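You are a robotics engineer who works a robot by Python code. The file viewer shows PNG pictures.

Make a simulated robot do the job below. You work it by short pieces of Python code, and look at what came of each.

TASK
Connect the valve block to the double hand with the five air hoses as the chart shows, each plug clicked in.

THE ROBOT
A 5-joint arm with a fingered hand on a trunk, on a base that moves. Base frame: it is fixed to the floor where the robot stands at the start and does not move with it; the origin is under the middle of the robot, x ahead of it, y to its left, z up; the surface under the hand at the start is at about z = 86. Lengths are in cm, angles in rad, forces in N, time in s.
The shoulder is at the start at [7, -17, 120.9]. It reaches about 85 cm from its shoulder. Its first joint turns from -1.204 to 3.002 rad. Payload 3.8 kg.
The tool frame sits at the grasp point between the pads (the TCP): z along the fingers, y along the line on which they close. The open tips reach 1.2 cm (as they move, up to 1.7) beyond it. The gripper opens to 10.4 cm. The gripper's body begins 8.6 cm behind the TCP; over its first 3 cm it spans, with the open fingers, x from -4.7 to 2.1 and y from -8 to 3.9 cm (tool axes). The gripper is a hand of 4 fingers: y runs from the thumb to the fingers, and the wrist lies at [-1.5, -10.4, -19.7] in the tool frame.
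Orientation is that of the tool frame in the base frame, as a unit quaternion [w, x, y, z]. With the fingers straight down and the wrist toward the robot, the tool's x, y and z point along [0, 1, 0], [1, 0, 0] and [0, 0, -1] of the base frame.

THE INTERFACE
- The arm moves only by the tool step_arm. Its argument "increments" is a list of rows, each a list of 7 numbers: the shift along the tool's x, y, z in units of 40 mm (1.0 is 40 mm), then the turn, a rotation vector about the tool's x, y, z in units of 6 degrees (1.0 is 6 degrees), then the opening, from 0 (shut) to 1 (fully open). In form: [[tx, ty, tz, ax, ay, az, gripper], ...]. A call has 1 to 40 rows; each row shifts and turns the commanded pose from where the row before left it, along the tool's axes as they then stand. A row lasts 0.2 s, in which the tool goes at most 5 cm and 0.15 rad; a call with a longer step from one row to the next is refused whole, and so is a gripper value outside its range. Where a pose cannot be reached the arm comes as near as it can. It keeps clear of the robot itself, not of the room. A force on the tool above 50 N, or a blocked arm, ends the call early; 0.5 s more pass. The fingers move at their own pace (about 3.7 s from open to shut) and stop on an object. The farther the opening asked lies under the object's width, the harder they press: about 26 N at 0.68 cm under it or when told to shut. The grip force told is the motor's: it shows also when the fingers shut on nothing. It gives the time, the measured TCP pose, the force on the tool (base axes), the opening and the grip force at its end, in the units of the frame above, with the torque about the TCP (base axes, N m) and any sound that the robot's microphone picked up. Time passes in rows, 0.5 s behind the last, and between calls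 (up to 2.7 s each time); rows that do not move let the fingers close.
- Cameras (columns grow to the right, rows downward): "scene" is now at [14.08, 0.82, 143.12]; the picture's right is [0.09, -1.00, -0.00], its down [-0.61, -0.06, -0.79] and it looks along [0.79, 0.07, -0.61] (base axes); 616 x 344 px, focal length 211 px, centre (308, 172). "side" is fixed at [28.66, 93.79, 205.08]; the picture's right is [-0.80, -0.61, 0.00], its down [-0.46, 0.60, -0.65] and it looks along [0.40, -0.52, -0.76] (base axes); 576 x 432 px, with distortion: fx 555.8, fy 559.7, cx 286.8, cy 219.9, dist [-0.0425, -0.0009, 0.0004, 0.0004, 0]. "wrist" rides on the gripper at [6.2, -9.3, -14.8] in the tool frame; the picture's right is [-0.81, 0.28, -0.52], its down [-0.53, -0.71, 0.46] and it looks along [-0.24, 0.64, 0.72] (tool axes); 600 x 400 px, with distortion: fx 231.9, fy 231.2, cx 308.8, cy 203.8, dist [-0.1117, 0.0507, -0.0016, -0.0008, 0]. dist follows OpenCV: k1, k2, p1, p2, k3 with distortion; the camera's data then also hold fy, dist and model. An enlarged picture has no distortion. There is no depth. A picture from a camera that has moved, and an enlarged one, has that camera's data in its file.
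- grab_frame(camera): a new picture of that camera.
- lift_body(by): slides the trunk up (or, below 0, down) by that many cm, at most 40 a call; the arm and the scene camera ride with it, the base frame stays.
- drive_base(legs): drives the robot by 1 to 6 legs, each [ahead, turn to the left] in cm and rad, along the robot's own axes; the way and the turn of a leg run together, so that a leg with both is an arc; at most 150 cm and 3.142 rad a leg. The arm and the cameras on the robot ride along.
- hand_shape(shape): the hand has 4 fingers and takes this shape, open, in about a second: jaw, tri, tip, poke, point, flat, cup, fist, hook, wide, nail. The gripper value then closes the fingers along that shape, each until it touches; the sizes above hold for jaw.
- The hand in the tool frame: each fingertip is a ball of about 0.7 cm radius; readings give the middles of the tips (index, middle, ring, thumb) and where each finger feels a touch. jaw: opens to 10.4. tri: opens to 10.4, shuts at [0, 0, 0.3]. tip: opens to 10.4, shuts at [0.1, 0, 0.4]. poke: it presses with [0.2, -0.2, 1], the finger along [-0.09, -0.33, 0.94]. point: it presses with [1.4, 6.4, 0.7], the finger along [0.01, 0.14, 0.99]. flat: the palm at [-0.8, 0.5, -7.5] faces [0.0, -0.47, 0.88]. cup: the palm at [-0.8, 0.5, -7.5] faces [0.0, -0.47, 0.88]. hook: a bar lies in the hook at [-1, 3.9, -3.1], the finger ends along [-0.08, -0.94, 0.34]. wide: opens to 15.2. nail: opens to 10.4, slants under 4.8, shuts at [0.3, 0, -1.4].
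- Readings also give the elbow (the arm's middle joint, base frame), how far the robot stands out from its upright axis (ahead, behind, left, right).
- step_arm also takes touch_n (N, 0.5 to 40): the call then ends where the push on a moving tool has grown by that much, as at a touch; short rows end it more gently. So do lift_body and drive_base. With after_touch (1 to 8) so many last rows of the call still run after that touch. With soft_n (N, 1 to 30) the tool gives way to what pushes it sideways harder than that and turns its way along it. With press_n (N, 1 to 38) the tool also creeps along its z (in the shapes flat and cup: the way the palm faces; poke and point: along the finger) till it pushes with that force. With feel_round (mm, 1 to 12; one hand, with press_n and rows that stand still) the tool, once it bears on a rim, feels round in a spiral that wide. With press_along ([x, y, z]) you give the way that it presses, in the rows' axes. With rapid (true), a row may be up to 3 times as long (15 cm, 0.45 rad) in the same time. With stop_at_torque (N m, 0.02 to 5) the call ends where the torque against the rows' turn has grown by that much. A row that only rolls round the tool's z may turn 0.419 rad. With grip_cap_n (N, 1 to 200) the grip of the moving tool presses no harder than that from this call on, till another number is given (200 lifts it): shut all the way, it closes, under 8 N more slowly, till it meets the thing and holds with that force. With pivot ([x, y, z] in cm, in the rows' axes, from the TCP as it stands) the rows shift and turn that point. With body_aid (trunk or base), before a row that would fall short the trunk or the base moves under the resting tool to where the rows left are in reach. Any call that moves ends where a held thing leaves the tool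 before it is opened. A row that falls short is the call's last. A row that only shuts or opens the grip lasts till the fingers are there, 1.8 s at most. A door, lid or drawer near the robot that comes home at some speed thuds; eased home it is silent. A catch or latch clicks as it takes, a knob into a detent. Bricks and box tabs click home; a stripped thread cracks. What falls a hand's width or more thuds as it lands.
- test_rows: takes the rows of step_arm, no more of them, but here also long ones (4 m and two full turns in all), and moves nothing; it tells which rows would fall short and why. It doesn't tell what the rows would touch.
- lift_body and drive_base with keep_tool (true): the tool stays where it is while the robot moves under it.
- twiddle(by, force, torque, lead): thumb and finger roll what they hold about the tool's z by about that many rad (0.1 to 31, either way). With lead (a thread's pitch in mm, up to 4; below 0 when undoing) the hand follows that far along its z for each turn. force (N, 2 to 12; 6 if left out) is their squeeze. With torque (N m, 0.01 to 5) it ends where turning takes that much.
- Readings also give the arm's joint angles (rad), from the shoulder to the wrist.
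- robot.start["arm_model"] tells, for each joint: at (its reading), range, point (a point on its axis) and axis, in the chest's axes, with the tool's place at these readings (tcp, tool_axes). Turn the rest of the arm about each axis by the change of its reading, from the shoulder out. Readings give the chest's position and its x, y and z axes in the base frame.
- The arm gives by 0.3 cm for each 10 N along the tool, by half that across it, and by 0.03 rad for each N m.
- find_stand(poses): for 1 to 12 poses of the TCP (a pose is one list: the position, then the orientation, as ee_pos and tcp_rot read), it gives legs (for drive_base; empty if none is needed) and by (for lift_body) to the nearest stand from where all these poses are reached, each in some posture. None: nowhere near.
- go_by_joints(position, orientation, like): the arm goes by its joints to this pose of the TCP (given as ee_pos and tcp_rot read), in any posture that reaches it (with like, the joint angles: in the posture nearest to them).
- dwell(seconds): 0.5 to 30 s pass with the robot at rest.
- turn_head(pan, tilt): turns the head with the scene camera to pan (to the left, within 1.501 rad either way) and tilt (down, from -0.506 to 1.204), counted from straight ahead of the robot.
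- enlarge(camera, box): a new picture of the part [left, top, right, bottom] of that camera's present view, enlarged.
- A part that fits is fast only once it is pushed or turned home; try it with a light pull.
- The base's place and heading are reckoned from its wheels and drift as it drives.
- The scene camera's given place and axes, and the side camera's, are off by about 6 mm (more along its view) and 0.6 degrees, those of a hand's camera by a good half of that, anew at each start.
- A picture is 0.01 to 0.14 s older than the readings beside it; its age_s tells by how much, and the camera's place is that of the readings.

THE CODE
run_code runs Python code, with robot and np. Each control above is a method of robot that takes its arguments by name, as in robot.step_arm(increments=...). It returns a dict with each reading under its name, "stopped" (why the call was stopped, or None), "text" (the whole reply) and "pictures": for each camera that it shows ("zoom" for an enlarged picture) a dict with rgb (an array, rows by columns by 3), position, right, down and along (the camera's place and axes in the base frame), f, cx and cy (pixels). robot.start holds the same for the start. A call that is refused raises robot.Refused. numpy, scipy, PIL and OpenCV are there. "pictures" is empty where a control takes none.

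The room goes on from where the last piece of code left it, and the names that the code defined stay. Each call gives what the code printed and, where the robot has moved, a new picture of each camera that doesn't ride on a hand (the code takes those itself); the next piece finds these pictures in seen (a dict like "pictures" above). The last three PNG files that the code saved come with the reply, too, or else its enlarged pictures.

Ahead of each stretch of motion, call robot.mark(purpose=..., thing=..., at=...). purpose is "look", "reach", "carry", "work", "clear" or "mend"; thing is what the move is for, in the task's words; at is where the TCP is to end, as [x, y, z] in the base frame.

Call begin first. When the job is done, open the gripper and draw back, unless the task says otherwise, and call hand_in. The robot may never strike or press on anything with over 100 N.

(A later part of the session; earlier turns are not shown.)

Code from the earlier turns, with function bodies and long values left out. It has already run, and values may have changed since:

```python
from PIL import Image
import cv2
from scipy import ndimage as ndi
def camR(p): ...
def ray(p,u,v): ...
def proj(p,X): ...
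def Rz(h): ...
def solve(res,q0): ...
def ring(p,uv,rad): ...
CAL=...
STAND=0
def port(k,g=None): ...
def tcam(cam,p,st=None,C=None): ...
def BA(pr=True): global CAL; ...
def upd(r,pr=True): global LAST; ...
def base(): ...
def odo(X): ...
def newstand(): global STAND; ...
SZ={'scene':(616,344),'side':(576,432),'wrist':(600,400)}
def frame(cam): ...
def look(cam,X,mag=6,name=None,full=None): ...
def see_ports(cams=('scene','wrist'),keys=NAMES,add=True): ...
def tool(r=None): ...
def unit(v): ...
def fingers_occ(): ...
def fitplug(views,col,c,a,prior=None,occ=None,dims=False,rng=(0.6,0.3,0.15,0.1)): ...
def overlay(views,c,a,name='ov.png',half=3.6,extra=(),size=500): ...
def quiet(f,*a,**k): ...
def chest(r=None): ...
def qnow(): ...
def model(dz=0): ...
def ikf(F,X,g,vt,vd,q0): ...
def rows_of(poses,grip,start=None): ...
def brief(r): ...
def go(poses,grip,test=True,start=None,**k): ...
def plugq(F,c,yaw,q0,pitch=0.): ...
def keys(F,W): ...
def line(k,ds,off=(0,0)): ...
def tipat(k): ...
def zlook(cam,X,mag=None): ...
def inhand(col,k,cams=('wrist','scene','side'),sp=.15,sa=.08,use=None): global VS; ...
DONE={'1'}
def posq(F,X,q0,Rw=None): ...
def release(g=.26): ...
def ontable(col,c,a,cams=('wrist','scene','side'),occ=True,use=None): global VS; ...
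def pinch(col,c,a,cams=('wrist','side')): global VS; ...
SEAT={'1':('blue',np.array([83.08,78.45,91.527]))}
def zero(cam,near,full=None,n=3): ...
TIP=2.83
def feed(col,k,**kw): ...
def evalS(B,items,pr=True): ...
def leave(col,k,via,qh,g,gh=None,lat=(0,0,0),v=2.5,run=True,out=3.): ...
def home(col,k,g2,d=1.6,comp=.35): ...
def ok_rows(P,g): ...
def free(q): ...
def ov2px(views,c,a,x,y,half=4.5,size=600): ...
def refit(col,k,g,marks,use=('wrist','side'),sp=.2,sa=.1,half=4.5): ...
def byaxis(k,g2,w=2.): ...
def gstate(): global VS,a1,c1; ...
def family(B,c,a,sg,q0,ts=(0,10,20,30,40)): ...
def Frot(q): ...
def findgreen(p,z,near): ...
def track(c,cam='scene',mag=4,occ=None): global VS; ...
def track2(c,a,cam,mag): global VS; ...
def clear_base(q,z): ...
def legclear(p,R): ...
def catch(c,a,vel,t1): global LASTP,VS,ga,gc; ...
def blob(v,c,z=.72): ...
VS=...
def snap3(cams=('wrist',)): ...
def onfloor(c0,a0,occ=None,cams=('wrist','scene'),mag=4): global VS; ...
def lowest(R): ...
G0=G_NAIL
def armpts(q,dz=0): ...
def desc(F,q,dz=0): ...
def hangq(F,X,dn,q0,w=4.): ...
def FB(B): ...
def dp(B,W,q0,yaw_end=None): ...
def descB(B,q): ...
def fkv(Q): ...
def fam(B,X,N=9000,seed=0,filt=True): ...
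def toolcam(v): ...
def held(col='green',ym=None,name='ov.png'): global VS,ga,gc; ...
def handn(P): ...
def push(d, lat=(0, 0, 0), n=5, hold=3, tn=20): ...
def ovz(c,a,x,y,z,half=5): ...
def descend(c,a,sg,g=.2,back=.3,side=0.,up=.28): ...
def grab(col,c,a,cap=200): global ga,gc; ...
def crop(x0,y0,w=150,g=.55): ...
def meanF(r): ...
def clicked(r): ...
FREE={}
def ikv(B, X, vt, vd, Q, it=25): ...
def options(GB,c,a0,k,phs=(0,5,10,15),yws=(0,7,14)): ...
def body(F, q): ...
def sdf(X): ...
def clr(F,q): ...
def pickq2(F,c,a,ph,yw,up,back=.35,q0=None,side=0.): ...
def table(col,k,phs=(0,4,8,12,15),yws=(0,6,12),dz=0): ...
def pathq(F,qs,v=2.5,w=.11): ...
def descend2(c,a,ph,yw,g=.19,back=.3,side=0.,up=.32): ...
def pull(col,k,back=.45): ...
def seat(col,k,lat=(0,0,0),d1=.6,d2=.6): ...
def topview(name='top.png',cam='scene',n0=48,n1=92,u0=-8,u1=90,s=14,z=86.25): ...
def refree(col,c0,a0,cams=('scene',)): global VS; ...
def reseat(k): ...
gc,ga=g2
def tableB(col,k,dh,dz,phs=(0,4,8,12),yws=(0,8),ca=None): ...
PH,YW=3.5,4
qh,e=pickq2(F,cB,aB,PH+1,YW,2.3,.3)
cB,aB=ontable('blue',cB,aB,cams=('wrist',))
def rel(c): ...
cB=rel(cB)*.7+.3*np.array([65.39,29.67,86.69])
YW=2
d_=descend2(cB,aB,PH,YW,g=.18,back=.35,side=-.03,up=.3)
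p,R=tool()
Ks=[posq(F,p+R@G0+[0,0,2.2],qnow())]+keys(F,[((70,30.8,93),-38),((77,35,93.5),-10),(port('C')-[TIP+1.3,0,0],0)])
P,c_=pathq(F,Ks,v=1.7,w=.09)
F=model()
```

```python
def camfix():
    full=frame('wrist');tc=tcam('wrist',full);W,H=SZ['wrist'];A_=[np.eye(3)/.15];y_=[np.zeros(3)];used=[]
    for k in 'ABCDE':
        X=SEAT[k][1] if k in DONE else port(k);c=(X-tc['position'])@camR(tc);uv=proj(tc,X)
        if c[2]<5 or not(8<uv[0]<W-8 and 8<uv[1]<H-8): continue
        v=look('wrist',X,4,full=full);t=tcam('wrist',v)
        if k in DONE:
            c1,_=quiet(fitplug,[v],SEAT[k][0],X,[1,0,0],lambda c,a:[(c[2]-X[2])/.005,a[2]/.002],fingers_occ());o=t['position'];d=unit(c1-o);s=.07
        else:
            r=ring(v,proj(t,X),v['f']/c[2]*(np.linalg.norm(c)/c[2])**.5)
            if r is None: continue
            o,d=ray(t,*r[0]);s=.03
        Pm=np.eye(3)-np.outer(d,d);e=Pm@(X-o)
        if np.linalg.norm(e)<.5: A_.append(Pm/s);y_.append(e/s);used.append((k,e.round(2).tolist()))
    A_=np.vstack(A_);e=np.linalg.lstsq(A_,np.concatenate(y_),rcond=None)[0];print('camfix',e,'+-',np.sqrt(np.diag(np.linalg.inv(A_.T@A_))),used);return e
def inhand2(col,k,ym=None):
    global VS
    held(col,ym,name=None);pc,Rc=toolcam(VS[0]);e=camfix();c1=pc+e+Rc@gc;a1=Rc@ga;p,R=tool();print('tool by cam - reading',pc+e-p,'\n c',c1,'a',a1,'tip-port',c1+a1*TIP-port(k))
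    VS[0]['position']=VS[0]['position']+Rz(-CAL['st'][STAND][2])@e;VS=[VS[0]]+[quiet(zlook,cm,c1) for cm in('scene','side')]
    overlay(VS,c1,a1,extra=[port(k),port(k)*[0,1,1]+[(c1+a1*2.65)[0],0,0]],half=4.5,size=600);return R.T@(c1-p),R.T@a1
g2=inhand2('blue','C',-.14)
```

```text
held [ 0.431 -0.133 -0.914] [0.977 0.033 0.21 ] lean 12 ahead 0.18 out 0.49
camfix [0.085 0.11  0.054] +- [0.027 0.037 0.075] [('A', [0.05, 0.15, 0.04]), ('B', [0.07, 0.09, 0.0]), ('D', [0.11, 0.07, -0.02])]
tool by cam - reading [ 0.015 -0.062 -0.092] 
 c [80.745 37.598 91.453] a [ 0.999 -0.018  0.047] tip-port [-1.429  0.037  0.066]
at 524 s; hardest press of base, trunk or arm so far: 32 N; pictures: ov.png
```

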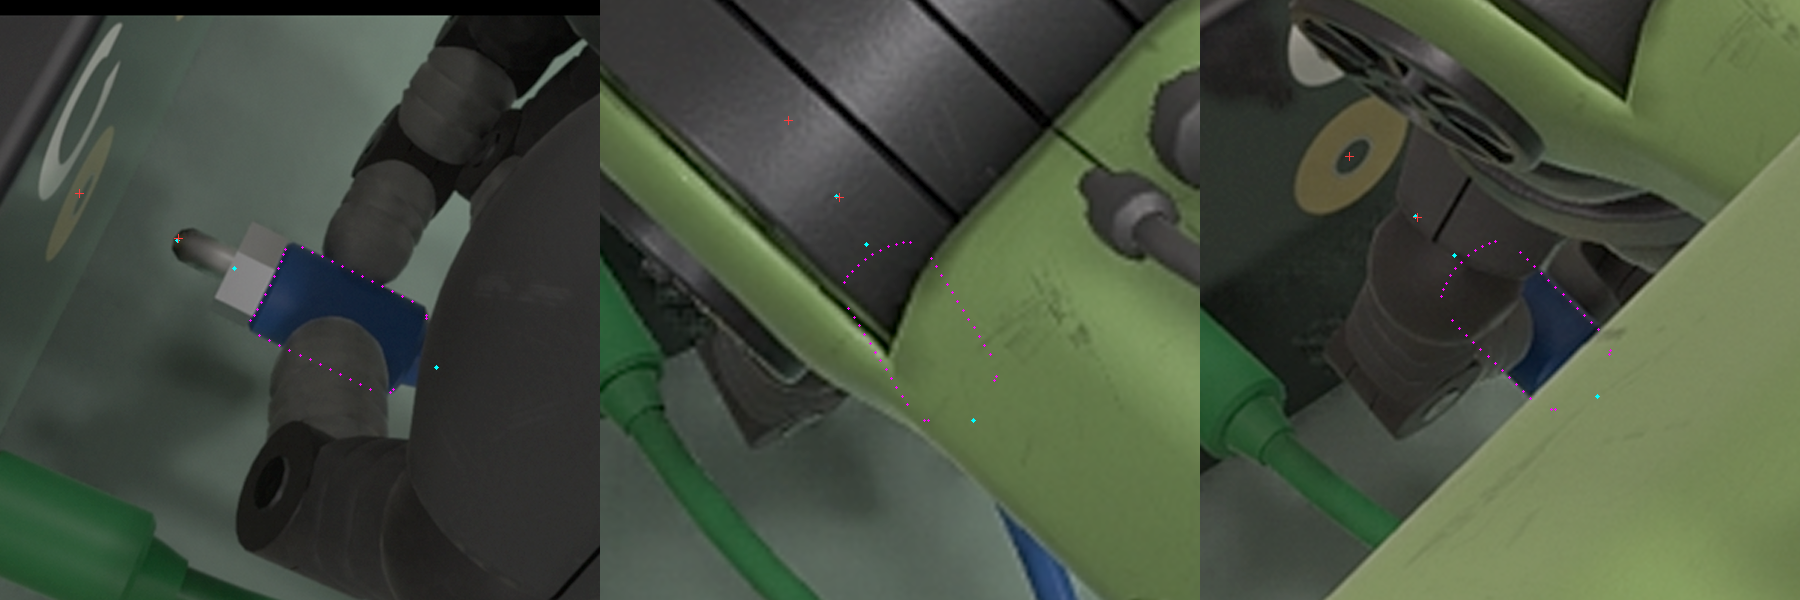

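```python
def feed2(col,k,g2,w=.4,ym=-.14):
    global gc,ga
    p,R=tool();tip=g2[0]+g2[1]*2.6;ga=unit(w*g2[1]+(1-w)*R[0]);gc=tip-ga*2.6
    F=model();c_=clr(F,plugq(F,port(k)-[1.5,0,0],0,qnow()));print(c_);assert c_[0]>.2
    robot.mark(purpose='work',thing=f'push {col} air hose plug into hand port {k}',at=odo(port(k)-[2,0,0]))
    d0=tipat(k)[0];ds=[d for d in [-2.5,-2.1,-1.7,-1.3,-.95,-.65,-.4,-.2,-.05,.1,.25,.4,.55,.7,.85] if d>d0+.2]
    go(line(k,ds),0.,touch_n=4);print('tip by arm',tipat(k));return inhand2(col,k,ym)
g2=feed2('blue','C',g2,w=.2)
```

```text
(0.9, 11)
t 526.4 pinch [82.433 37.257 91.84 ] F [-2.79   0.434  0.3  ] gap 0.67 grip 23.8 stopped stopped in row 11: the force on the tool changed by as much as was asked; the commanded pose now lies on the row's line, as far along as the tool got
   fingertips: [[0.34, 1.04, -1.4], [-0.88, -0.14, -5.94], [-2.52, -0.39, -6.62], [0.18, -1.32, -1.51]] | touch: [[-0.03, 0.59, -0.81], -, -, [-0.07, -0.79, -0.94]] | joint angles: [0.002, 0.408, 0.0, 1.66, 0.0, -1.524, 1.894] | joints allow a turn about the tool's z of: [0.0, 0.0] | hardest press of base, trunk or arm so far: 32 N | stopped in row 11: the force on the tool changed by as much as was asked; the commanded pose now lies on the row's line, as far along as the tool got
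   rows 11 err [-0.221 -0.138 -0.091] [-0.004  0.003 -0.004]
tip by arm [ 0.631 -0.146 -0.099]
held [ 0.368 -0.134 -0.976] [0.981 0.004 0.192] lean 11 ahead 0.20 out 0.45
camfix [ 0.055 -0.057  0.031] +- [0.048 0.049 0.138] [('A', [0.05, -0.02, -0.01]), ('B', [0.07, -0.1, -0.0])]
tool by cam - reading [-0.205  0.082 -0.006] 
 c [82.507 37.54  91.458] a [0.998 0.004 0.061] tip-port [0.331 0.042 0.112]
at 526 s; hardest press of base, trunk or arm so far: 32 N; pictures: scene, side, ov.png
```

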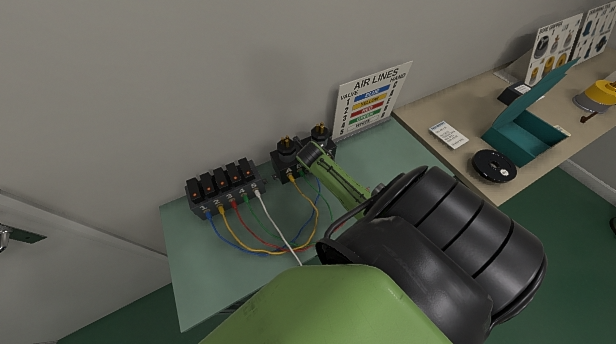

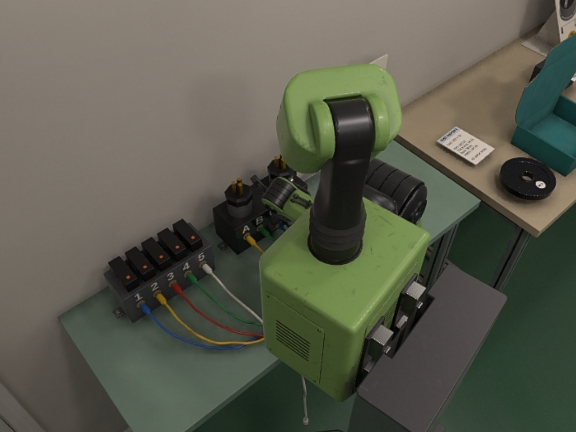

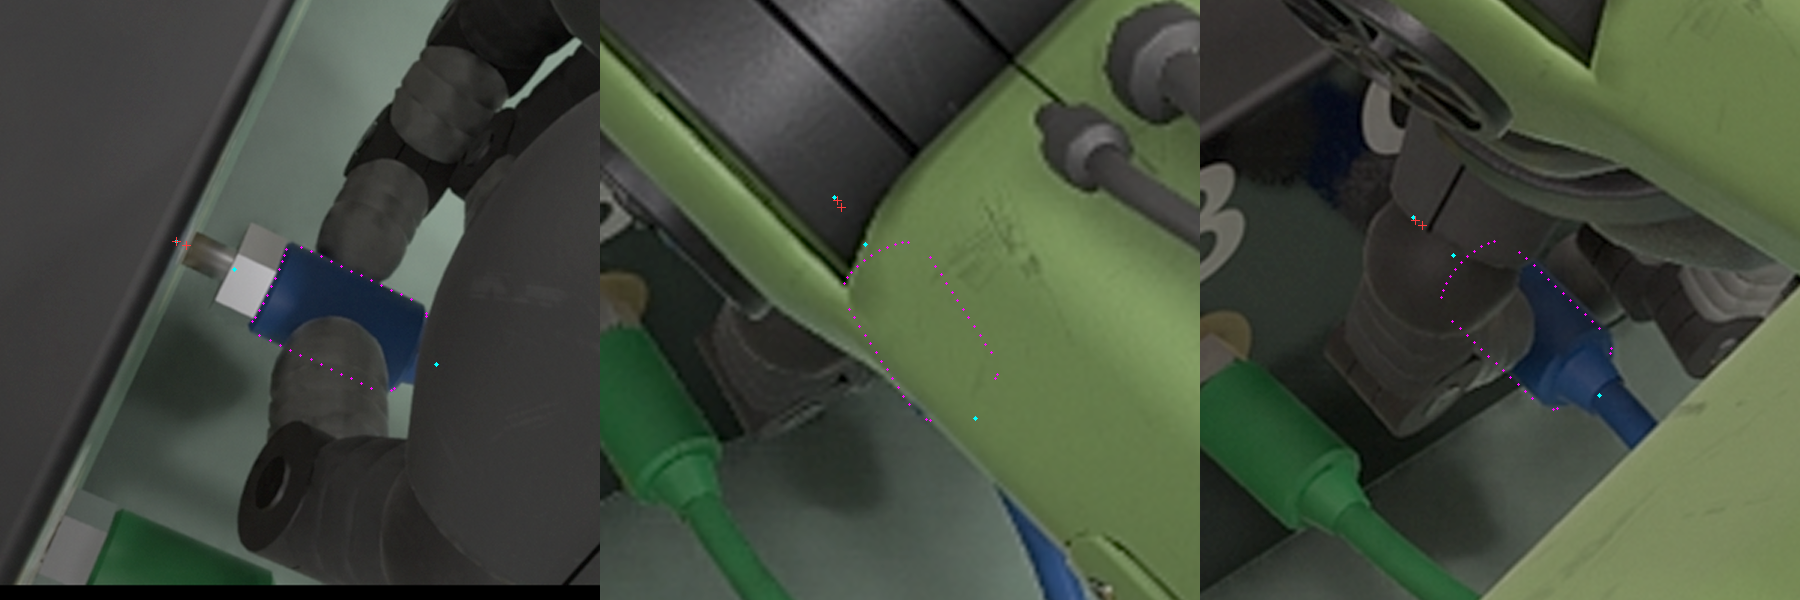

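```python
def seat(col,k,lat=(0,0,0),d1=.6,d2=.65):
    r=push(d1,np.array(lat),hold=2);f=meanF(r)
    for d in (d2,.35):
        if clicked(r): break
        if np.hypot(*f[1:])>3.5 or r['stopped'] or f[0]>-3 or f[0]<-15: print('look first');return False
        r=push(d,np.r_[0,f[1:]*.015],hold=2);f=meanF(r)
    if not clicked(r): print('no snap');return False
    pull(col,k,0.);return True
ok=seat('blue','C',(0,0,0.17),d1=.5)
g2=inhand2('blue','C',-.14);topview()
```

```text
t 528.0 pinch [82.654 37.371 92.01 ] F [-6.137  0.625  0.   ] gap 0.64 grip 25.8 stopped None
   mean force: [-5.66, 1.73, -0.44] | fingertips: [[0.34, 1.04, -1.4], [-0.88, -0.14, -5.94], [-2.52, -0.39, -6.62], [0.18, -1.32, -1.51]] | touch: [[-0.02, 0.6, -0.78], -, -, [0.06, -0.85, -0.94]] | joint angles: [0.01, 0.407, 0.0, 1.655, 0.0, -1.527, 1.888] | joints allow a turn about the tool's z of: [0.0, 0.0] | hardest press of base, trunk or arm so far: 32 N
   rows 7 err [-0.282  0.116 -0.   ] [ 0.002  0.002 -0.001]
   meanF table [-5.911  0.3   -0.44 ] tool [-5.848 -0.297 -0.966]
t 529.9 pinch [83.036 37.433 91.89 ] F [-9.774  0.331 -0.7  ] gap 0.6 grip 25.7 stopped None
   mean force: [-11.2, 3.34, -1.05] | fingertips: [[0.34, 1.04, -1.4], [-0.88, -0.14, -5.94], [-2.52, -0.39, -6.62], [0.12, -1.3, -1.43]] | touch: [[0.1, 0.59, -0.84], -, -, [0.1, -0.85, -0.97]] | joint angles: [0.03, 0.403, 0.0, 1.63, 0.0, -1.525, 1.88] | joints allow a turn about the tool's z of: [0.0, 0.0] | hardest press of base, trunk or arm so far: 32 N
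   rows 7 err [-0.274  0.057 -0.114] [-0.001  0.004  0.001]
   meanF table [-11.676   0.513  -1.05 ] tool [-11.6    -0.453  -1.713]
t 531.5 pinch [83.289 37.328 91.909] F [-13.218   0.085  -1.7  ] gap 0.6 grip 25.9 stopped None
   mean force: [-12.26, 3.34, -1.51] | fingertips: [[0.34, 1.04, -1.4], [-0.88, -0.14, -5.94], [-2.52, -0.39, -6.62], [0.17, -1.44, -1.53]] | touch: [[0.14, 0.59, -0.92], -, -, [0.14, -0.82, -1.02]] | joint angles: [0.04, 0.401, 0.0, 1.618, 0.0, -1.524, 1.876] | joints allow a turn about the tool's z of: [0.0, 0.0] | heard: snap | hardest press of base, trunk or arm so far: 32 N
   rows 7 err [-0.098 -0.111  0.036] [ 0.001  0.001 -0.002]
   meanF table [-12.704   0.255  -1.51 ] tool [-12.695  -0.073  -1.606]
t 533.1 pinch [83.014 37.456 91.998] F [ 4.56  -0.505 -3.3  ] gap 0.58 grip 26.1 stopped None
   mean force: [1.57, -0.59, -3.27] | fingertips: [[0.33, 0.95, -1.37], [-0.88, -0.14, -5.94], [-2.52, -0.39, -6.62], [0.38, -1.3, -1.37]] | touch: [[0.38, 0.62, -0.93], -, -, [0.36, -0.77, -0.86]] | joint angles: [0.016, 0.405, 0.0, 1.651, 0.0, -1.527, 1.885] | joints allow a turn about the tool's z of: [0.0, -0.175] | hardest press of base, trunk or arm so far: 32 N
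   pull [ 1.666 -0.19  -3.27 ]
held [ 0.452 -0.132 -1.042] [0.97  0.073 0.232] lean 13 ahead 0.17 out 0.30
camfix [-0.037 -0.012  0.042] +- [0.05  0.049 0.138] [('A', [-0.06, 0.03, 0.01]), ('B', [-0.03, -0.05, 0.01])]
tool by cam - reading [-0.202  0.017 -0.058] 
 c [83.155 37.657 91.647] a [ 0.999 -0.047 -0.   ] tip-port [0.982 0.013 0.128]
at 533 s; hardest press of base, trunk or arm so far: 32 N; pictures: scene, side, ov.png, top.png
```

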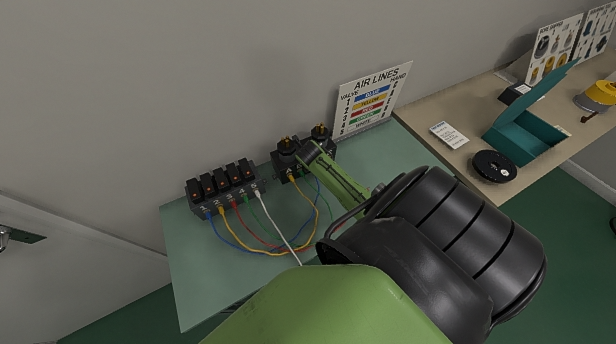

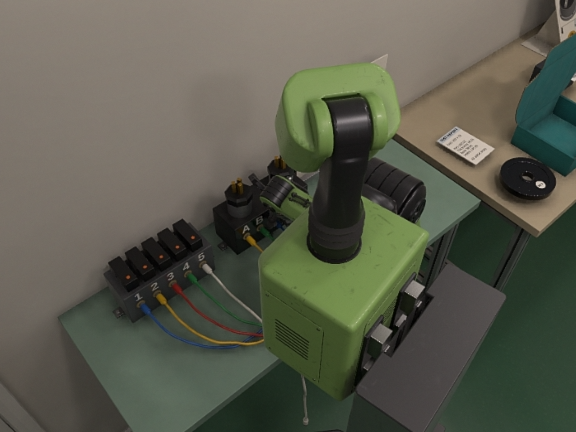

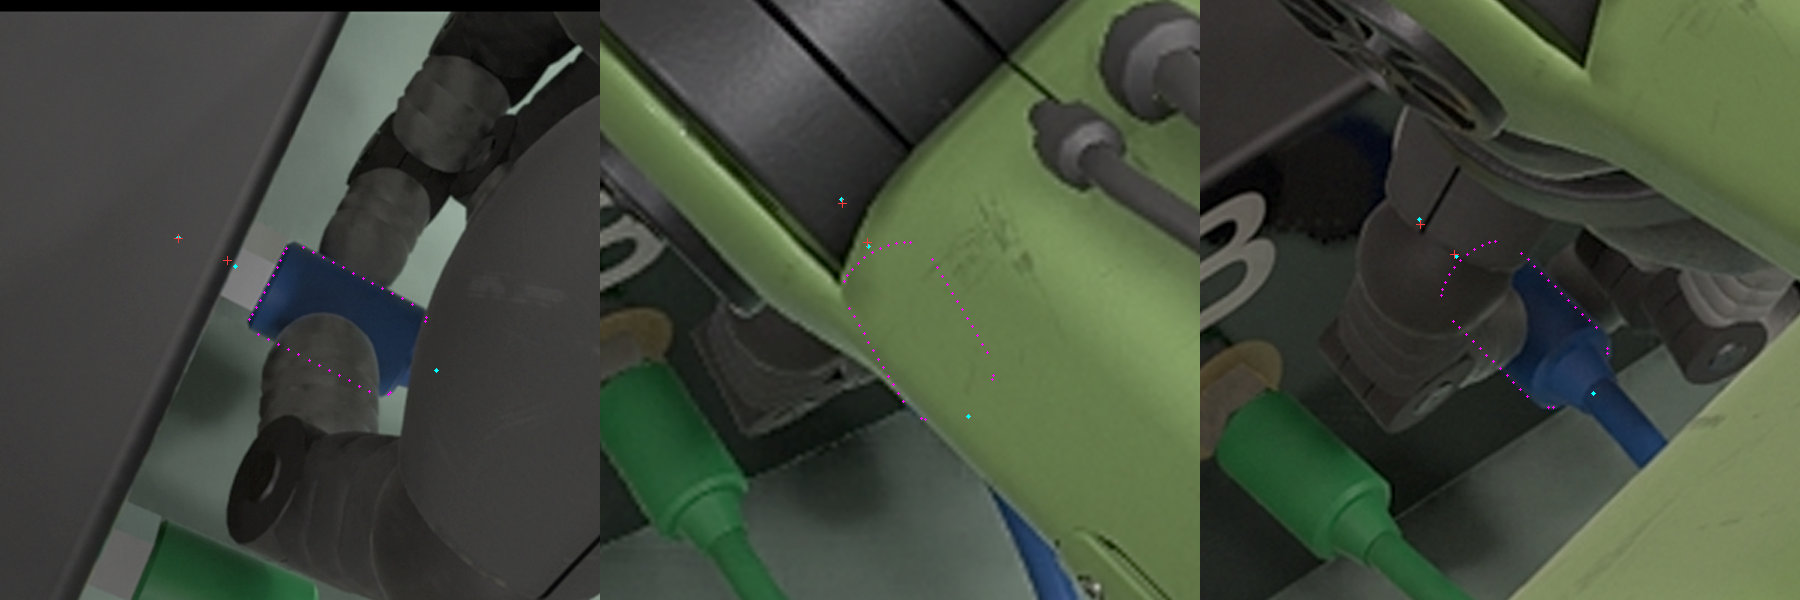

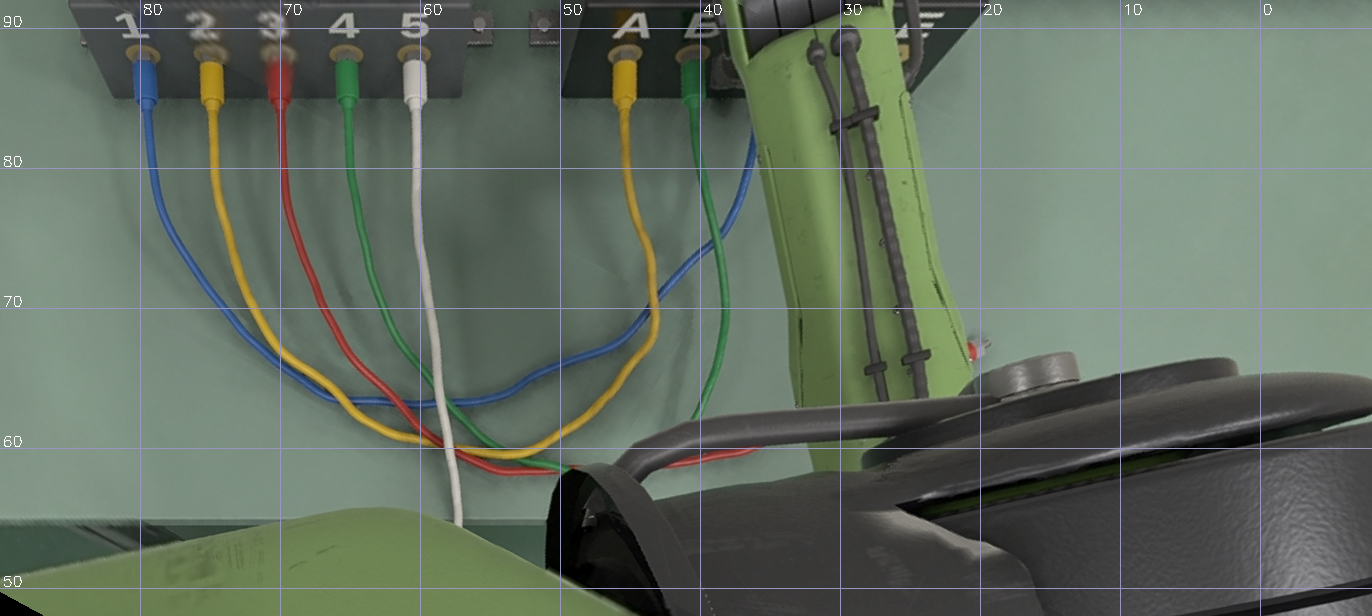

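```python
DONE.add('C');SEAT['C']=('blue',np.array([83.1,port('C')[1],91.5]))
v=look('side',[72,60,89],4.5);t=tcam('side',v);im=np.asarray(v['rgb']).astype(float);wh=ndi.gaussian_filter(im.min(2),1.5);out=np.asarray(v['rgb']).astype('uint8').copy();WH={}
for n_,u_ in ((80,60.4),(79,60.35),(78,60.3),(77,60.3),(76,60.25),(75,60.2),(74,60.05),(72,59.7),(70,59.4),(68,59.1)):
    zs=np.arange(86,93,.05);uv=proj(t,np.c_[0*zs+n_,0*zs+u_,zs]);s=ndi.map_coordinates(wh,(uv-.5).T[::-1],order=1);w=np.maximum(0,s-(s.max()+np.median(s))/2)>0;z=zs[w].mean();WH[n_]=np.array([n_,u_,z]);print(WH[n_])
    cv2.circle(out,tuple(map(int,proj(t,WH[n_]))),2,(255,0,255),-1)
Image.fromarray(out).save('s1.png')
o_,d_=ray(tcam('side',seen['side']),306,420);print([(o_+d_*(z-o_[2])/d_[2]).round(1) for z in (48,52,56)])
```

```text
[80.  60.4 91.7]
[79.   60.35 91.5 ]
[78.  60.3 91.3]
[77.   60.3  91.25]
[76.    60.25  90.825]
[75.  60.2 90.7]
[74.   60.05 90.4 ]
[72.   59.7  90.05]
[70.    59.4   89.925]
[68.    59.1   89.775]
[array([50.3, 55. , 48. ]), array([49.3, 56.1, 52. ]), array([48.2, 57.2, 56. ])]
at 533 s; hardest press of base, trunk or arm so far: 32 N; pictures: s1.png
```

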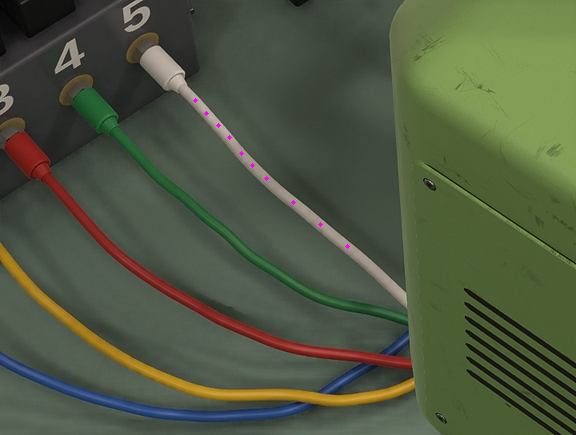

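```python
GR=np.array([.2,-.1,-3.0]);F=model();XW=np.array([75,60.2,90.6])
qc,e=ikf(F,XW,GR,np.array([np.cos(.09),0,np.sin(.09)]),unit(np.array([1,.07,.2])),np.array([-.08,-.05,1.78,-1.46,1.82]));Rc=F(qc)[1];print(qc,e,Rc)
qa=posq(F,F(qc)[0]+Rc@G0-4.5*Rc[:,2],qc);print(qa)
def ringq(X,yaw,pit,q0):
    d=np.array([np.cos(np.radians(yaw))*np.cos(np.radians(pit)),np.sin(np.radians(yaw))*np.cos(np.radians(pit)),np.sin(np.radians(pit))])
    q,e=solve(lambda q:np.r_[F(q)[0]+F(q)[1]@GR-X,3*(F(q)[1][:,0]-d),1.*F(q)[1][2,1],.2*(q-q0)],q0);p,R=F(q)
    print(q.round(2),(p+R@GR).round(1),'x yaw %.0f pit %.0f roll %.0f'%(np.degrees(np.arctan2(R[1,0],R[0,0])),np.degrees(np.arcsin(R[2,0])),np.degrees(np.arcsin(-R[2,1]))),'s %.0f'%np.linalg.norm(p+R@GR-SEAT['5'][1]),clr(F,q),armpts(q)[2].round());return q
q=qc;KW=[]
for X,yaw,pit in [((72,58,95),15,10),((67,49,103),40,15),((64,36,109),65,20),((66,22,107),80,20),((70,10,99),90,15),((71.5,5,90.5),95,8)]:
    q=ringq(np.array(X,float),yaw,pit,q);KW.append(q)
P=[F(x) for x in [qa,qc]+KW];print(robot.test_rows(increments=rows_of(P,0.))['text'][:400])
```

```text
[-0.141 -0.055  1.814 -1.395  1.737] 2.0897308543361537e-13 [[ 0.966  0.183  0.185]
 [ 0.007 -0.73   0.683]
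 [ 0.26  -0.659 -0.706]]
[-0.179  0.003  1.967 -1.509  1.763]
[-0.16 -0.01  2.02 -1.67  1.5 ] [72. 58. 95.] x yaw 16 pit 11 roll 36 s 12 (10.5, 12) [ 40.  50. 109.]
[-0.44  0.28  2.45 -1.62  1.29] [ 67.  49. 103.] x yaw 41 pit 16 roll 16 s 23 (15.4, 12) [ 33.  38. 112.]
[-0.44  0.73  2.51 -2.01  1.12] [ 64.9  35.7 107.8] x yaw 52 pit -18 roll 4 s 35 (18.1, 12) [ 39.  26. 119.]
[-1.15  1.62  2.3  -1.64  2.42] [ 66.2  22.2 106.9] x yaw 38 pit -11 roll -19 s 45 (19.7, 11) [ 52.  17. 141.]
[-1.13  1.56  1.68 -0.77  1.9 ] [70.3 10.1 98.5] x yaw 65 pit -23 roll -2 s 52 (17.8, 12) [ 50.  16. 140.]
[-0.3   0.88  0.56  0.64  1.01] [71.5  5.1 90.6] x yaw 83 pit 0 roll -23 s 57 (14.9, 11) [ 44.  23. 121.]
would fall short: row 5, 7, 8 (row 5: joint 3 at its end (1 is at the shoulder); short by 6.5 cm and 0.244 rad; another posture of the arm reaches the last pose; with body_aid the robot looks for a place from which the rows are in reach)
fingertips at the last pose, as now bent (base frame): [[71.8, -11.9, 89.6], [68.7, -12.0, 93.4], [67.7, -13.3, 93.9], [69.8, -11.0, 88.8]]
at 533 s; hardest press of base, trunk or arm so far: 32 N; pictures: scene, side
```

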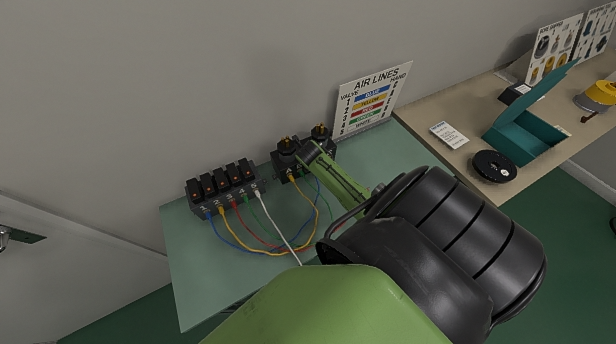

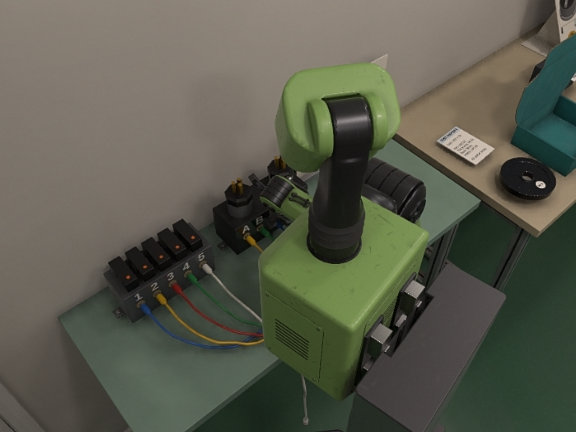

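```python
F=model();q=qc;KW=[]
for X,yaw,pit in [((73,58.5,95),12,12),((70,53,101),30,12)]:
    q=ringq(np.array(X,float),yaw,pit,q);KW.append(q)
print(robot.test_rows(increments=rows_of([F(x) for x in [qa,qc]+KW],0.))['text'][:200])
b=base();DH=-.26;F=FB((b[0],b[1],b[2]+DH,chest()[0][2]));print(F(q)[0]+F(q)[1]@GR);KW2=[]
for X,yaw,pit in [((65,33,104),32,12),((65,21,104),40,14),((67.5,10,100),48,14),((69.5,4,90.5),55,12)]:
    q=ringq(np.array(X,float),yaw,pit,q);KW2.append(q)
for ca in [((69,-2,86.69),(-.1,-1,0)),((69,3,86.69),(-.2,-1,0))]:
    for dz in (0,-4):
        print(ca,dz);tableB('white','D',DH,dz,phs=(0,5,10),yws=(0,10,20),ca=(np.array(ca[0]),unit(np.array(ca[1]))))
print('red');tableB('red','E',DH,0,yws=(-8,0));
```

```text
[-0.16 -0.02  2.   -1.63  1.54] [73.  58.5 95. ] x yaw 13 pit 13 roll 37 s 11 (9.6, 12) [ 40.  50. 109.]
[-0.24  0.12  2.29 -1.77  1.3 ] [ 70.  53. 101.] x yaw 31 pit 13 roll 25 s 18 (11.9, 12) [ 38.  44. 109.]
every row is in reach
fingertips at the last pose, as now bent (base frame): [[81.1, 35.4, 99.1], [79.3, 33.8, 103.3], [77.7, 33.2, 103.7], [80.4, 37.3, 100.2]]
[ 65.381  44.132 101.008]
[-0.39  0.55  2.35 -1.53  1.34] [ 65.  33. 104.] x yaw 32 pit 12 roll 3 s 35 (18.4, 11) [ 38.  31. 115.]
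[-0.72  1.22  2.15 -1.    1.96] [ 65.  21. 104.] x yaw 39 pit 13 roll -6 s 45 (19.4, 11) [ 44.  17. 132.]
[-0.61  1.16  1.66 -0.47  1.78] [ 67.5  10.  100. ] x yaw 48 pit 14 roll -11 s 53 (21.9, 11) [ 44.  18. 130.]
[-0.15  0.77  0.97  0.02  1.16] [69.5  4.  90.5] x yaw 53 pit 11 roll -21 s 58 (17.4, 11) [ 46.  26. 118.]
((69, -2, 86.69), (-0.1, -1, 0)) 0
((69, -2, 86.69), (-0.1, -1, 0)) -4
((69, 3, 86.69), (-0.2, -1, 0)) 0
((69, 3, 86.69), (-0.2, -1, 0)) -4
  10 20 [ 0.57  0.6   0.54 -1.46  2.65] lean 18 e3 0.00 | ins [ 0.21  0.26  1.59 -1.52  1.66] 0.00 roll 22 (1.3, 10)
red
  0 -8 [ 0.29  0.37  1.05 -1.92  2.6 ] lean 2 e3 0.26 | ins [ 0.39  0.29  1.21 -1.54  1.43] 0.00 roll 21 (-0.8, 4)
  0 0 [ 0.29  0.37  1.05 -1.92  2.42] lean -3 e3 0.16 | ins [ 0.46  0.29  1.11 -1.58  1.35] 0.00 roll 23 (-1.4, 4)
  4 -8 [ 0.22  0.37  1.18 -1.89  2.67] lean 7 e3 0.00 | ins [ 0.34  0.3   1.28 -1.49  1.49] 0.00 roll 20 (-0.1, 4)
  4 0 [ 0.2   0.38  1.2  -1.88  2.51] lean 3 e3 0.00 | ins [ 0.38  0.29  1.22 -1.53  1.44] 0.00 roll 21 (-0.7, 4)
  8 -8 [ 0.16  0.37  1.28 -1.84  2.74] lean 11 e3 0.00 | ins [ 0.29  0.3   1.33 -1.44  1.55] 0.00 roll 20 (0.7, 4)
  8 0 [ 0.13  0.38  1.31 -1.82  2.59] lean 8 e3 0.00 | ins [ 0.32  0.3   1.3  -1.47  1.51] 0.00 roll 20 (0.2, 4)
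  12 -8 [ 0.1   0.38  1.35 -1.79  2.81] lean 15 e3 0.00 | ins [ 0.26  0.31  1.37 -1.39  1.59] 0.00 roll 19 (1.3, 11)
  12 0 [ 0.07  0.39  1.4  -1.76  2.67] lean 13 e3 0.00 | ins [ 0.28  0.3   1.35 -1.42  1.57] 0.00 roll 19 (1.0, 4)
at 533 s; hardest press of base, trunk or arm so far: 32 N; pictures: scene, side
```

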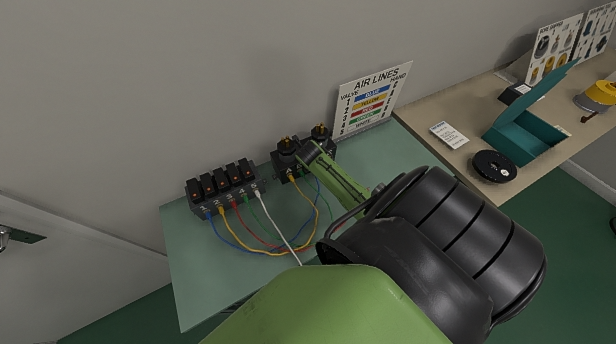

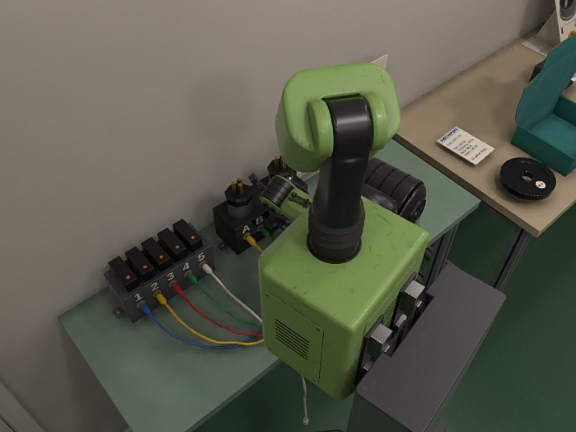

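```python
F,Kq=leave('blue','C',(77.5,44,98),qa,.21,out=2.6)
P,c_=pathq(F,Kq+[qa],v=2.8,w=.12);assert c_>.8 and ok_rows(P,.24)
robot.mark(purpose='mend',thing='white air hose hanging over the edge: ring it with thumb and finger',at=odo(XW))
r=go(P,np.r_[[.21]*4,[.24]*(len(P)-4)]);reseat('C')
v=look('wrist',XW,2.2);t=tcam('wrist',v);out=np.asarray(v['rgb']).astype('uint8').copy()
for X in WH.values(): cv2.circle(out,tuple(map(int,proj(t,X))),2,(255,0,255),-1)
Image.fromarray(out).save('w1.png');look('side',XW,5,name='s1');
```

```text
t 535.4 pinch [82.985 37.49  92.008] F [ 0.267 -0.242 -0.3  ] gap 2.25 grip 0.1 stopped None
   mean force: [0.34, -0.5, -0.32] | fingertips: [[0.31, 1.78, -1.47], [-0.87, -0.32, -4.74], [-2.49, -0.66, -5.59], [0.26, -1.87, -1.47]] | joint angles: [0.017, 0.403, 0.0, 1.648, 0.0, -1.525, 1.883] | joints allow a turn about the tool's z of: [0.0, 0.0] | hardest press of base, trunk or arm so far: 32 N
rows 13 min clearance (1.2, 11) lowest 90.9
every row is in reach
t 538.4 pinch [74.105 58.117 92.668] F [ 0.461 -0.194 -0.1  ] gap 2.51 grip 0.1 stopped None
   fingertips: [[0.27, 1.98, -1.42], [-0.87, -0.32, -4.74], [-2.56, -0.75, -5.46], [0.25, -2.13, -1.5]] | joint angles: [-0.182, 0.003, 0.0, 1.972, 0.0, -1.517, 1.759] | joints allow a turn about the tool's z of: [0.0, -0.349] | hardest press of base, trunk or arm so far: 32 N
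   rows 13 err [-0.319  0.    -0.073] [-0.003  0.003  0.004]
blue c [83.136 37.649 91.5  ] a [ 0.997 -0.073 -0.014] r,L 0.774 2.330 [('scene', 39, 0.019), ('side', 37, 0.007)]
seated C tip-port [ 0.958 -0.069 -0.057]
at 538 s; hardest press of base, trunk or arm so far: 32 N; pictures: scene, side, w1.png, s1.png
```

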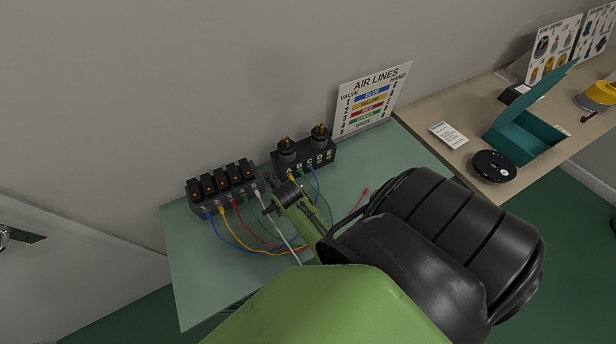

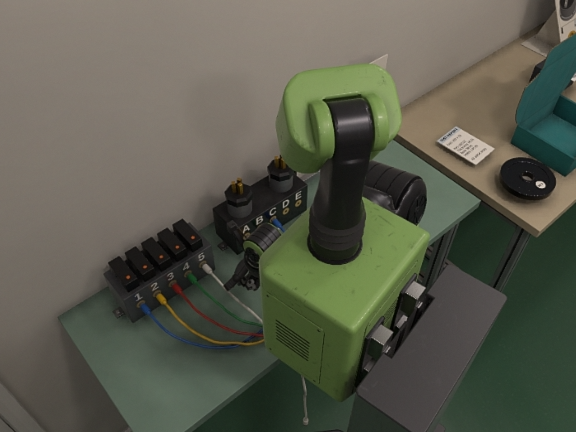

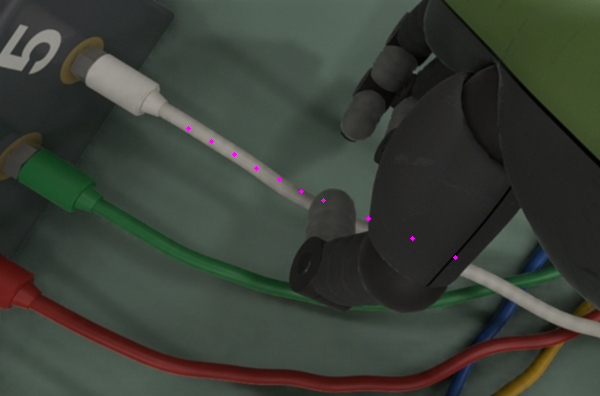

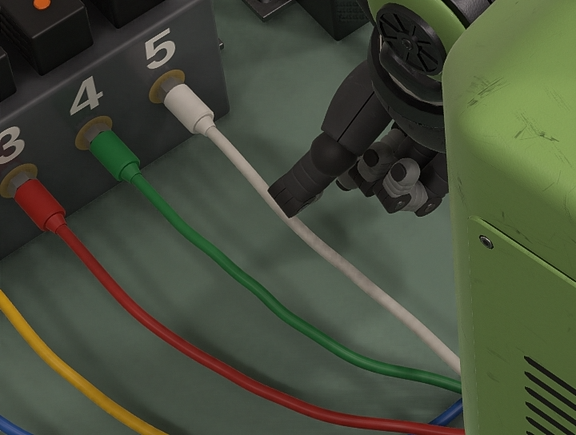

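```python
F=model();XW=np.array([75,60.35,90.75]);qc,e=ikf(F,XW,GR,np.array([np.cos(.09),0,np.sin(.09)]),unit(np.array([1,.07,.2])),qc)
P,c_=pathq(F,[qc],v=1.2);assert ok_rows(P,.24)
r=go(P,.24,touch_n=4)
r=upd(robot.step_arm(increments=[[0,0,0,0,0,0,0.]],grip_cap_n=14),False);brief(r)
look('wrist',XW,2.6,name='w1');look('side',XW,7,name='s1');
```

```text
rows 6 min clearance (8.1, 12) lowest 87.6
every row is in reach
t 540.9 pinch [75.403 61.294 89.628] F [0.024 0.315 0.7  ] gap 2.51 grip 0.0 stopped None
   fingertips: [[0.27, 1.98, -1.42], [-0.87, -0.32, -4.74], [-2.56, -0.75, -5.46], [0.25, -2.13, -1.5]] | joint angles: [-0.131, -0.056, 0.0, 1.81, 0.0, -1.398, 1.738] | joints allow a turn about the tool's z of: [0.0, -0.349] | hardest press of base, trunk or arm so far: 32 N
   rows 6 err [ 0.111 -0.077  0.008] [ 0.001 -0.003 -0.001]
t 542.6 pinch [75.384 61.258 89.599] F [-0.291 -0.485  1.2  ] gap 0.0 grip 0.0 stopped None
   mean force: [-0.03, -0.32, 0.2] | fingertips: [[0.39, 0.34, -1.32], [-0.86, -0.41, -4.79], [-2.56, -0.75, -5.46], [0.22, -0.75, -1.38]] | joint angles: [-0.133, -0.054, 0.0, 1.81, 0.0, -1.398, 1.738] | joints allow a turn about the tool's z of: [0.0, -0.349] | hardest press of base, trunk or arm so far: 32 N
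at 543 s; hardest press of base, trunk or arm so far: 32 N; pictures: scene, side, w1.png, s1.png
```

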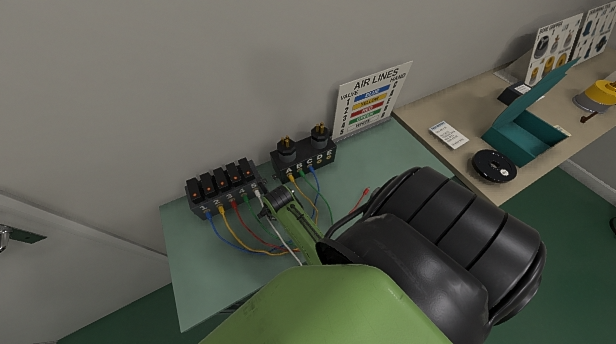

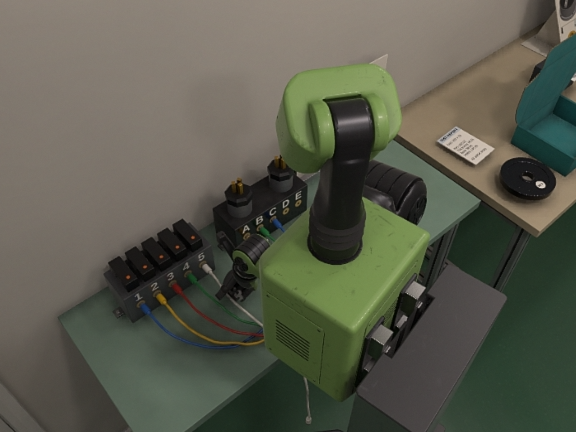

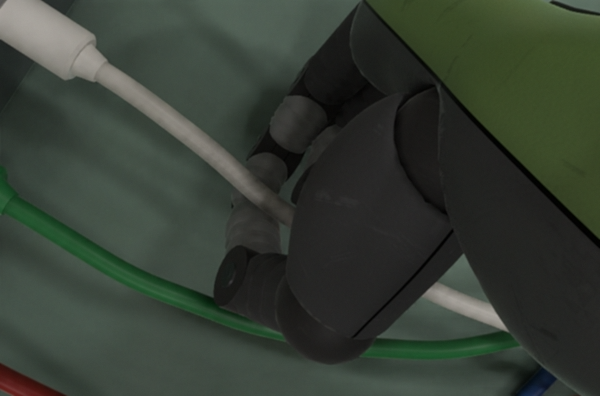

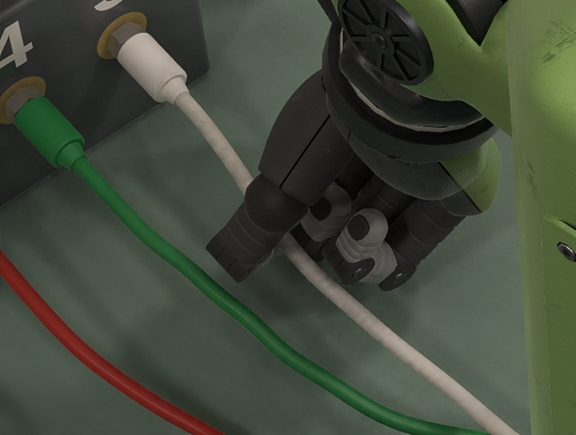

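```python
robot.mark(purpose='mend',thing='white air hose: lead its free end back onto the table',at=odo([68,10,90]))
F=model();P,c_=pathq(F,KW,v=1.6,w=.09);assert ok_rows(P,0.)
r=go(P,0.);p,R=tool();look('wrist',p+R@GR,2.2,name='w1')
r=upd(robot.drive_base(legs=[[0,-.15]]),False);brief(r)
newstand(); see_ports(('scene','wrist'),keys='DE'); BA(False);print(base(),CAL['st'][-2:])
F=model();q=qnow();KW2=[]
for X,yaw,pit in [((66,36,103),30,10),((65.5,24,103),36,12),((67,14,100),42,12),((68,10,90.5),48,10)]:
    q=ringq(np.array(X,float),yaw,pit,q);KW2.append(q)
snap3()
```

```text
rows 11 min clearance (8.2, 12) lowest 88.0
every row is in reach
t 546.5 pinch [69.858 53.77  99.754] F [ 1.138  1.626 -1.5  ] gap 0.0 grip 14.0 stopped None
   fingertips: [[0.38, 0.38, -1.3], [-0.8, -0.19, -5.87], [-2.51, -0.42, -6.65], [0.21, -0.61, -1.34]] | joint angles: [-0.237, 0.12, 0.0, 2.292, 0.0, -1.787, 1.306] | joints allow a turn about the tool's z of: [0.0, 0.0] | hardest press of base, trunk or arm so far: 32 N
   rows 11 err [0.087 0.048 0.081] [ 0.     0.004 -0.005]
t 548.1 pinch [67.964 48.261 99.725] F [0.774 1.844 0.3  ] gap 0.0 grip 13.9 stopped None
   fingertips: [[0.41, 0.3, -1.35], [-0.8, -0.19, -5.87], [-2.51, -0.42, -6.65], [0.21, -0.61, -1.34]] | joint angles: [-0.237, 0.12, 0.0, 2.292, 0.0, -1.785, 1.306] | hardest press of base, trunk or arm so far: 32 N
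scene [('D', [-0.02, 0.01]), ('E', [-0.03, 0.01])]
wrist [('D', [-0.01, 0.07]), ('E', [-0.02, 0.09])]
[32.227 64.814  0.053] [array([ 0.218, -0.97 ,  0.246]), array([ 0.215, -0.94 ,  0.245])]
[-0.42  0.54  2.37 -1.62  1.45] [ 66.  36. 103.] x yaw 30 pit 10 roll 7 s 32 (17.1, 11) [ 32.  30. 115.]
[-0.82  1.24  2.22 -1.17  2.12] [ 65.5  24.  103. ] x yaw 35 pit 11 roll -3 s 42 (17.9, 11) [ 36.  16. 133.]
[-0.97  1.48  1.86 -0.76  2.33] [ 67.  14. 100.] x yaw 39 pit 8 roll -3 s 50 (20.1, 11) [ 41.  14. 139.]
[-0.49  0.9   1.36 -0.35  1.52] [68.  10.  90.5] x yaw 48 pit 10 roll -8 s 53 (18.7, 12) [ 34.  21. 123.]
at 549 s; hardest press of base, trunk or arm so far: 32 N; pictures: scene, side, w1.png, wrist.png
```

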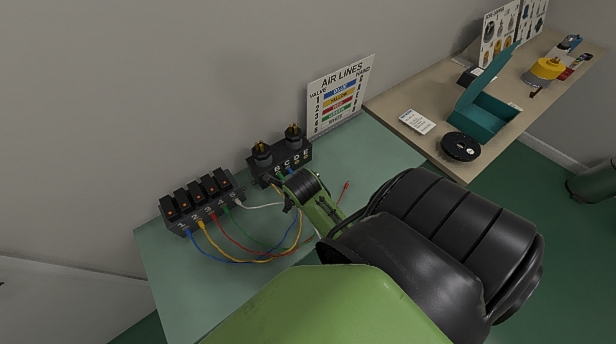

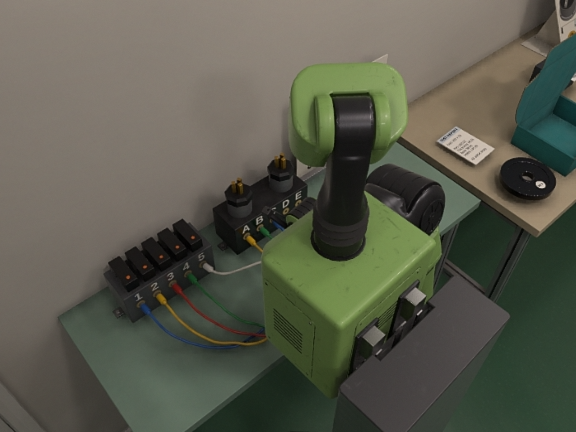

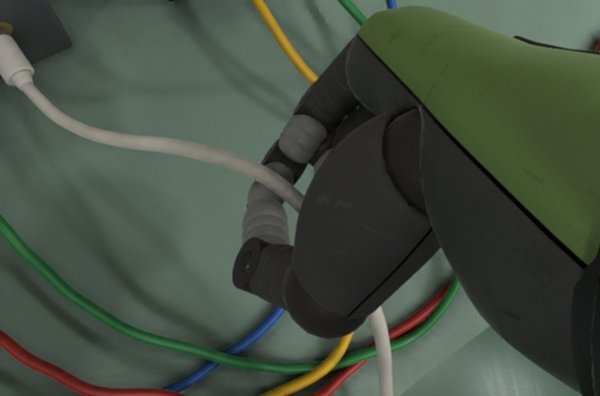

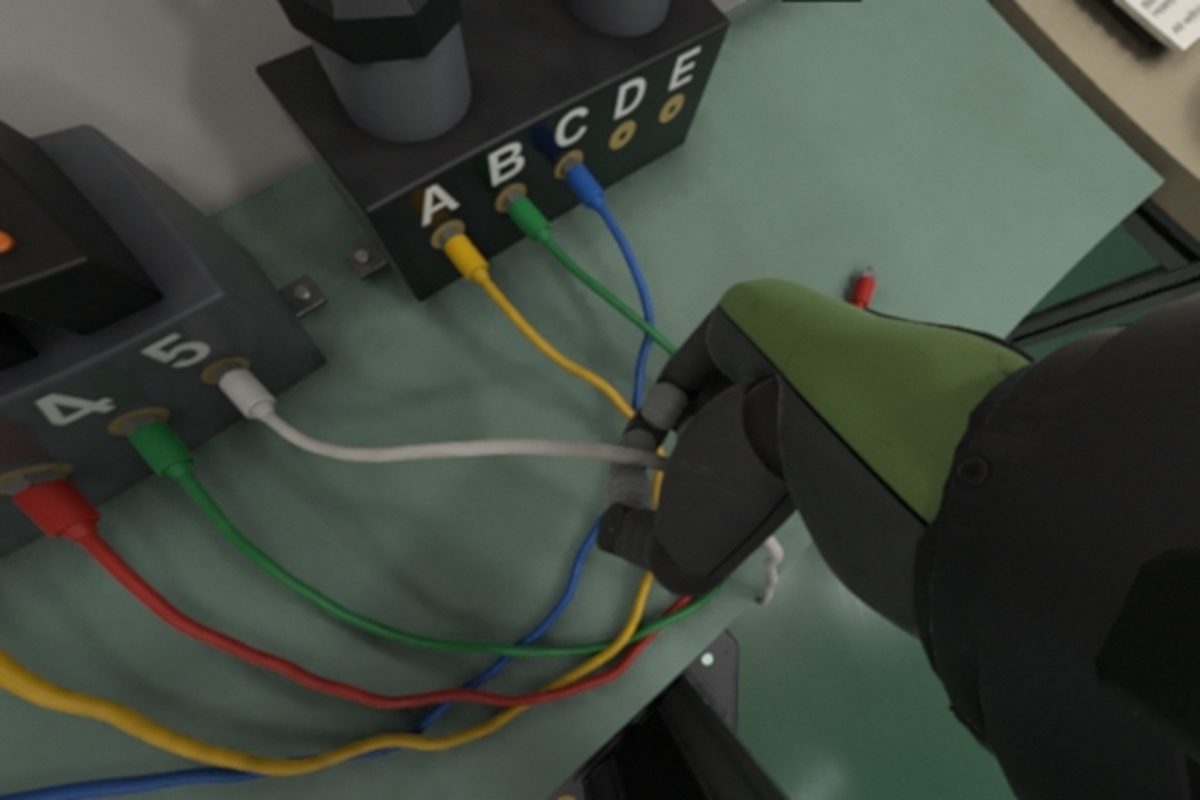

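```python
q=qnow();KW2=[]
for X,yaw,pit in [((66,36,103),28,6),((66,24,103.5),30,3),((67.5,13,101),34,0)]:
    q=ringq(np.array(X,float),yaw,pit,q);KW2.append(q)
P,c_=pathq(F,KW2,v=1.6,w=.09);assert ok_rows(P,0.)
r=go(P,0.);snap3();topview()
```

```text
[-0.36  0.51  2.35 -1.73  1.4 ] [ 66.  36. 103.] x yaw 28 pit 6 roll 8 s 32 (17.2, 11) [ 33.  31. 114.]
[-0.58  0.96  2.23 -1.48  1.74] [ 66.   24.  103.5] x yaw 30 pit 3 roll -7 s 42 (18.0, 11) [ 33.  20. 125.]
[-0.7   1.19  1.9  -1.09  1.9 ] [ 67.5  13.  101. ] x yaw 34 pit 0 roll -12 s 51 (20.0, 4) [ 36.  16. 131.]
rows 26 min clearance (14.6, 12) lowest 98.4
every row is in reach
t 557.9 pinch [67.469 12.647 99.488] F [-0.048  0.606 -0.3  ] gap 0.0 grip 14.0 stopped None
   fingertips: [[0.41, 0.3, -1.35], [-0.8, -0.19, -5.87], [-2.51, -0.42, -6.65], [0.21, -0.61, -1.34]] | joint angles: [-0.695, 1.19, 0.0, 1.899, 0.0, -1.1, 1.892] | joints allow a turn about the tool's z of: [0.0, 0.0] | hardest press of base, trunk or arm so far: 32 N
   rows 26 err [-0.238 -0.055 -0.001] [-0.002  0.001 -0.002]
at 559 s; hardest press of base, trunk or arm so far: 32 N; pictures: scene, side, wrist.png, top.png
```

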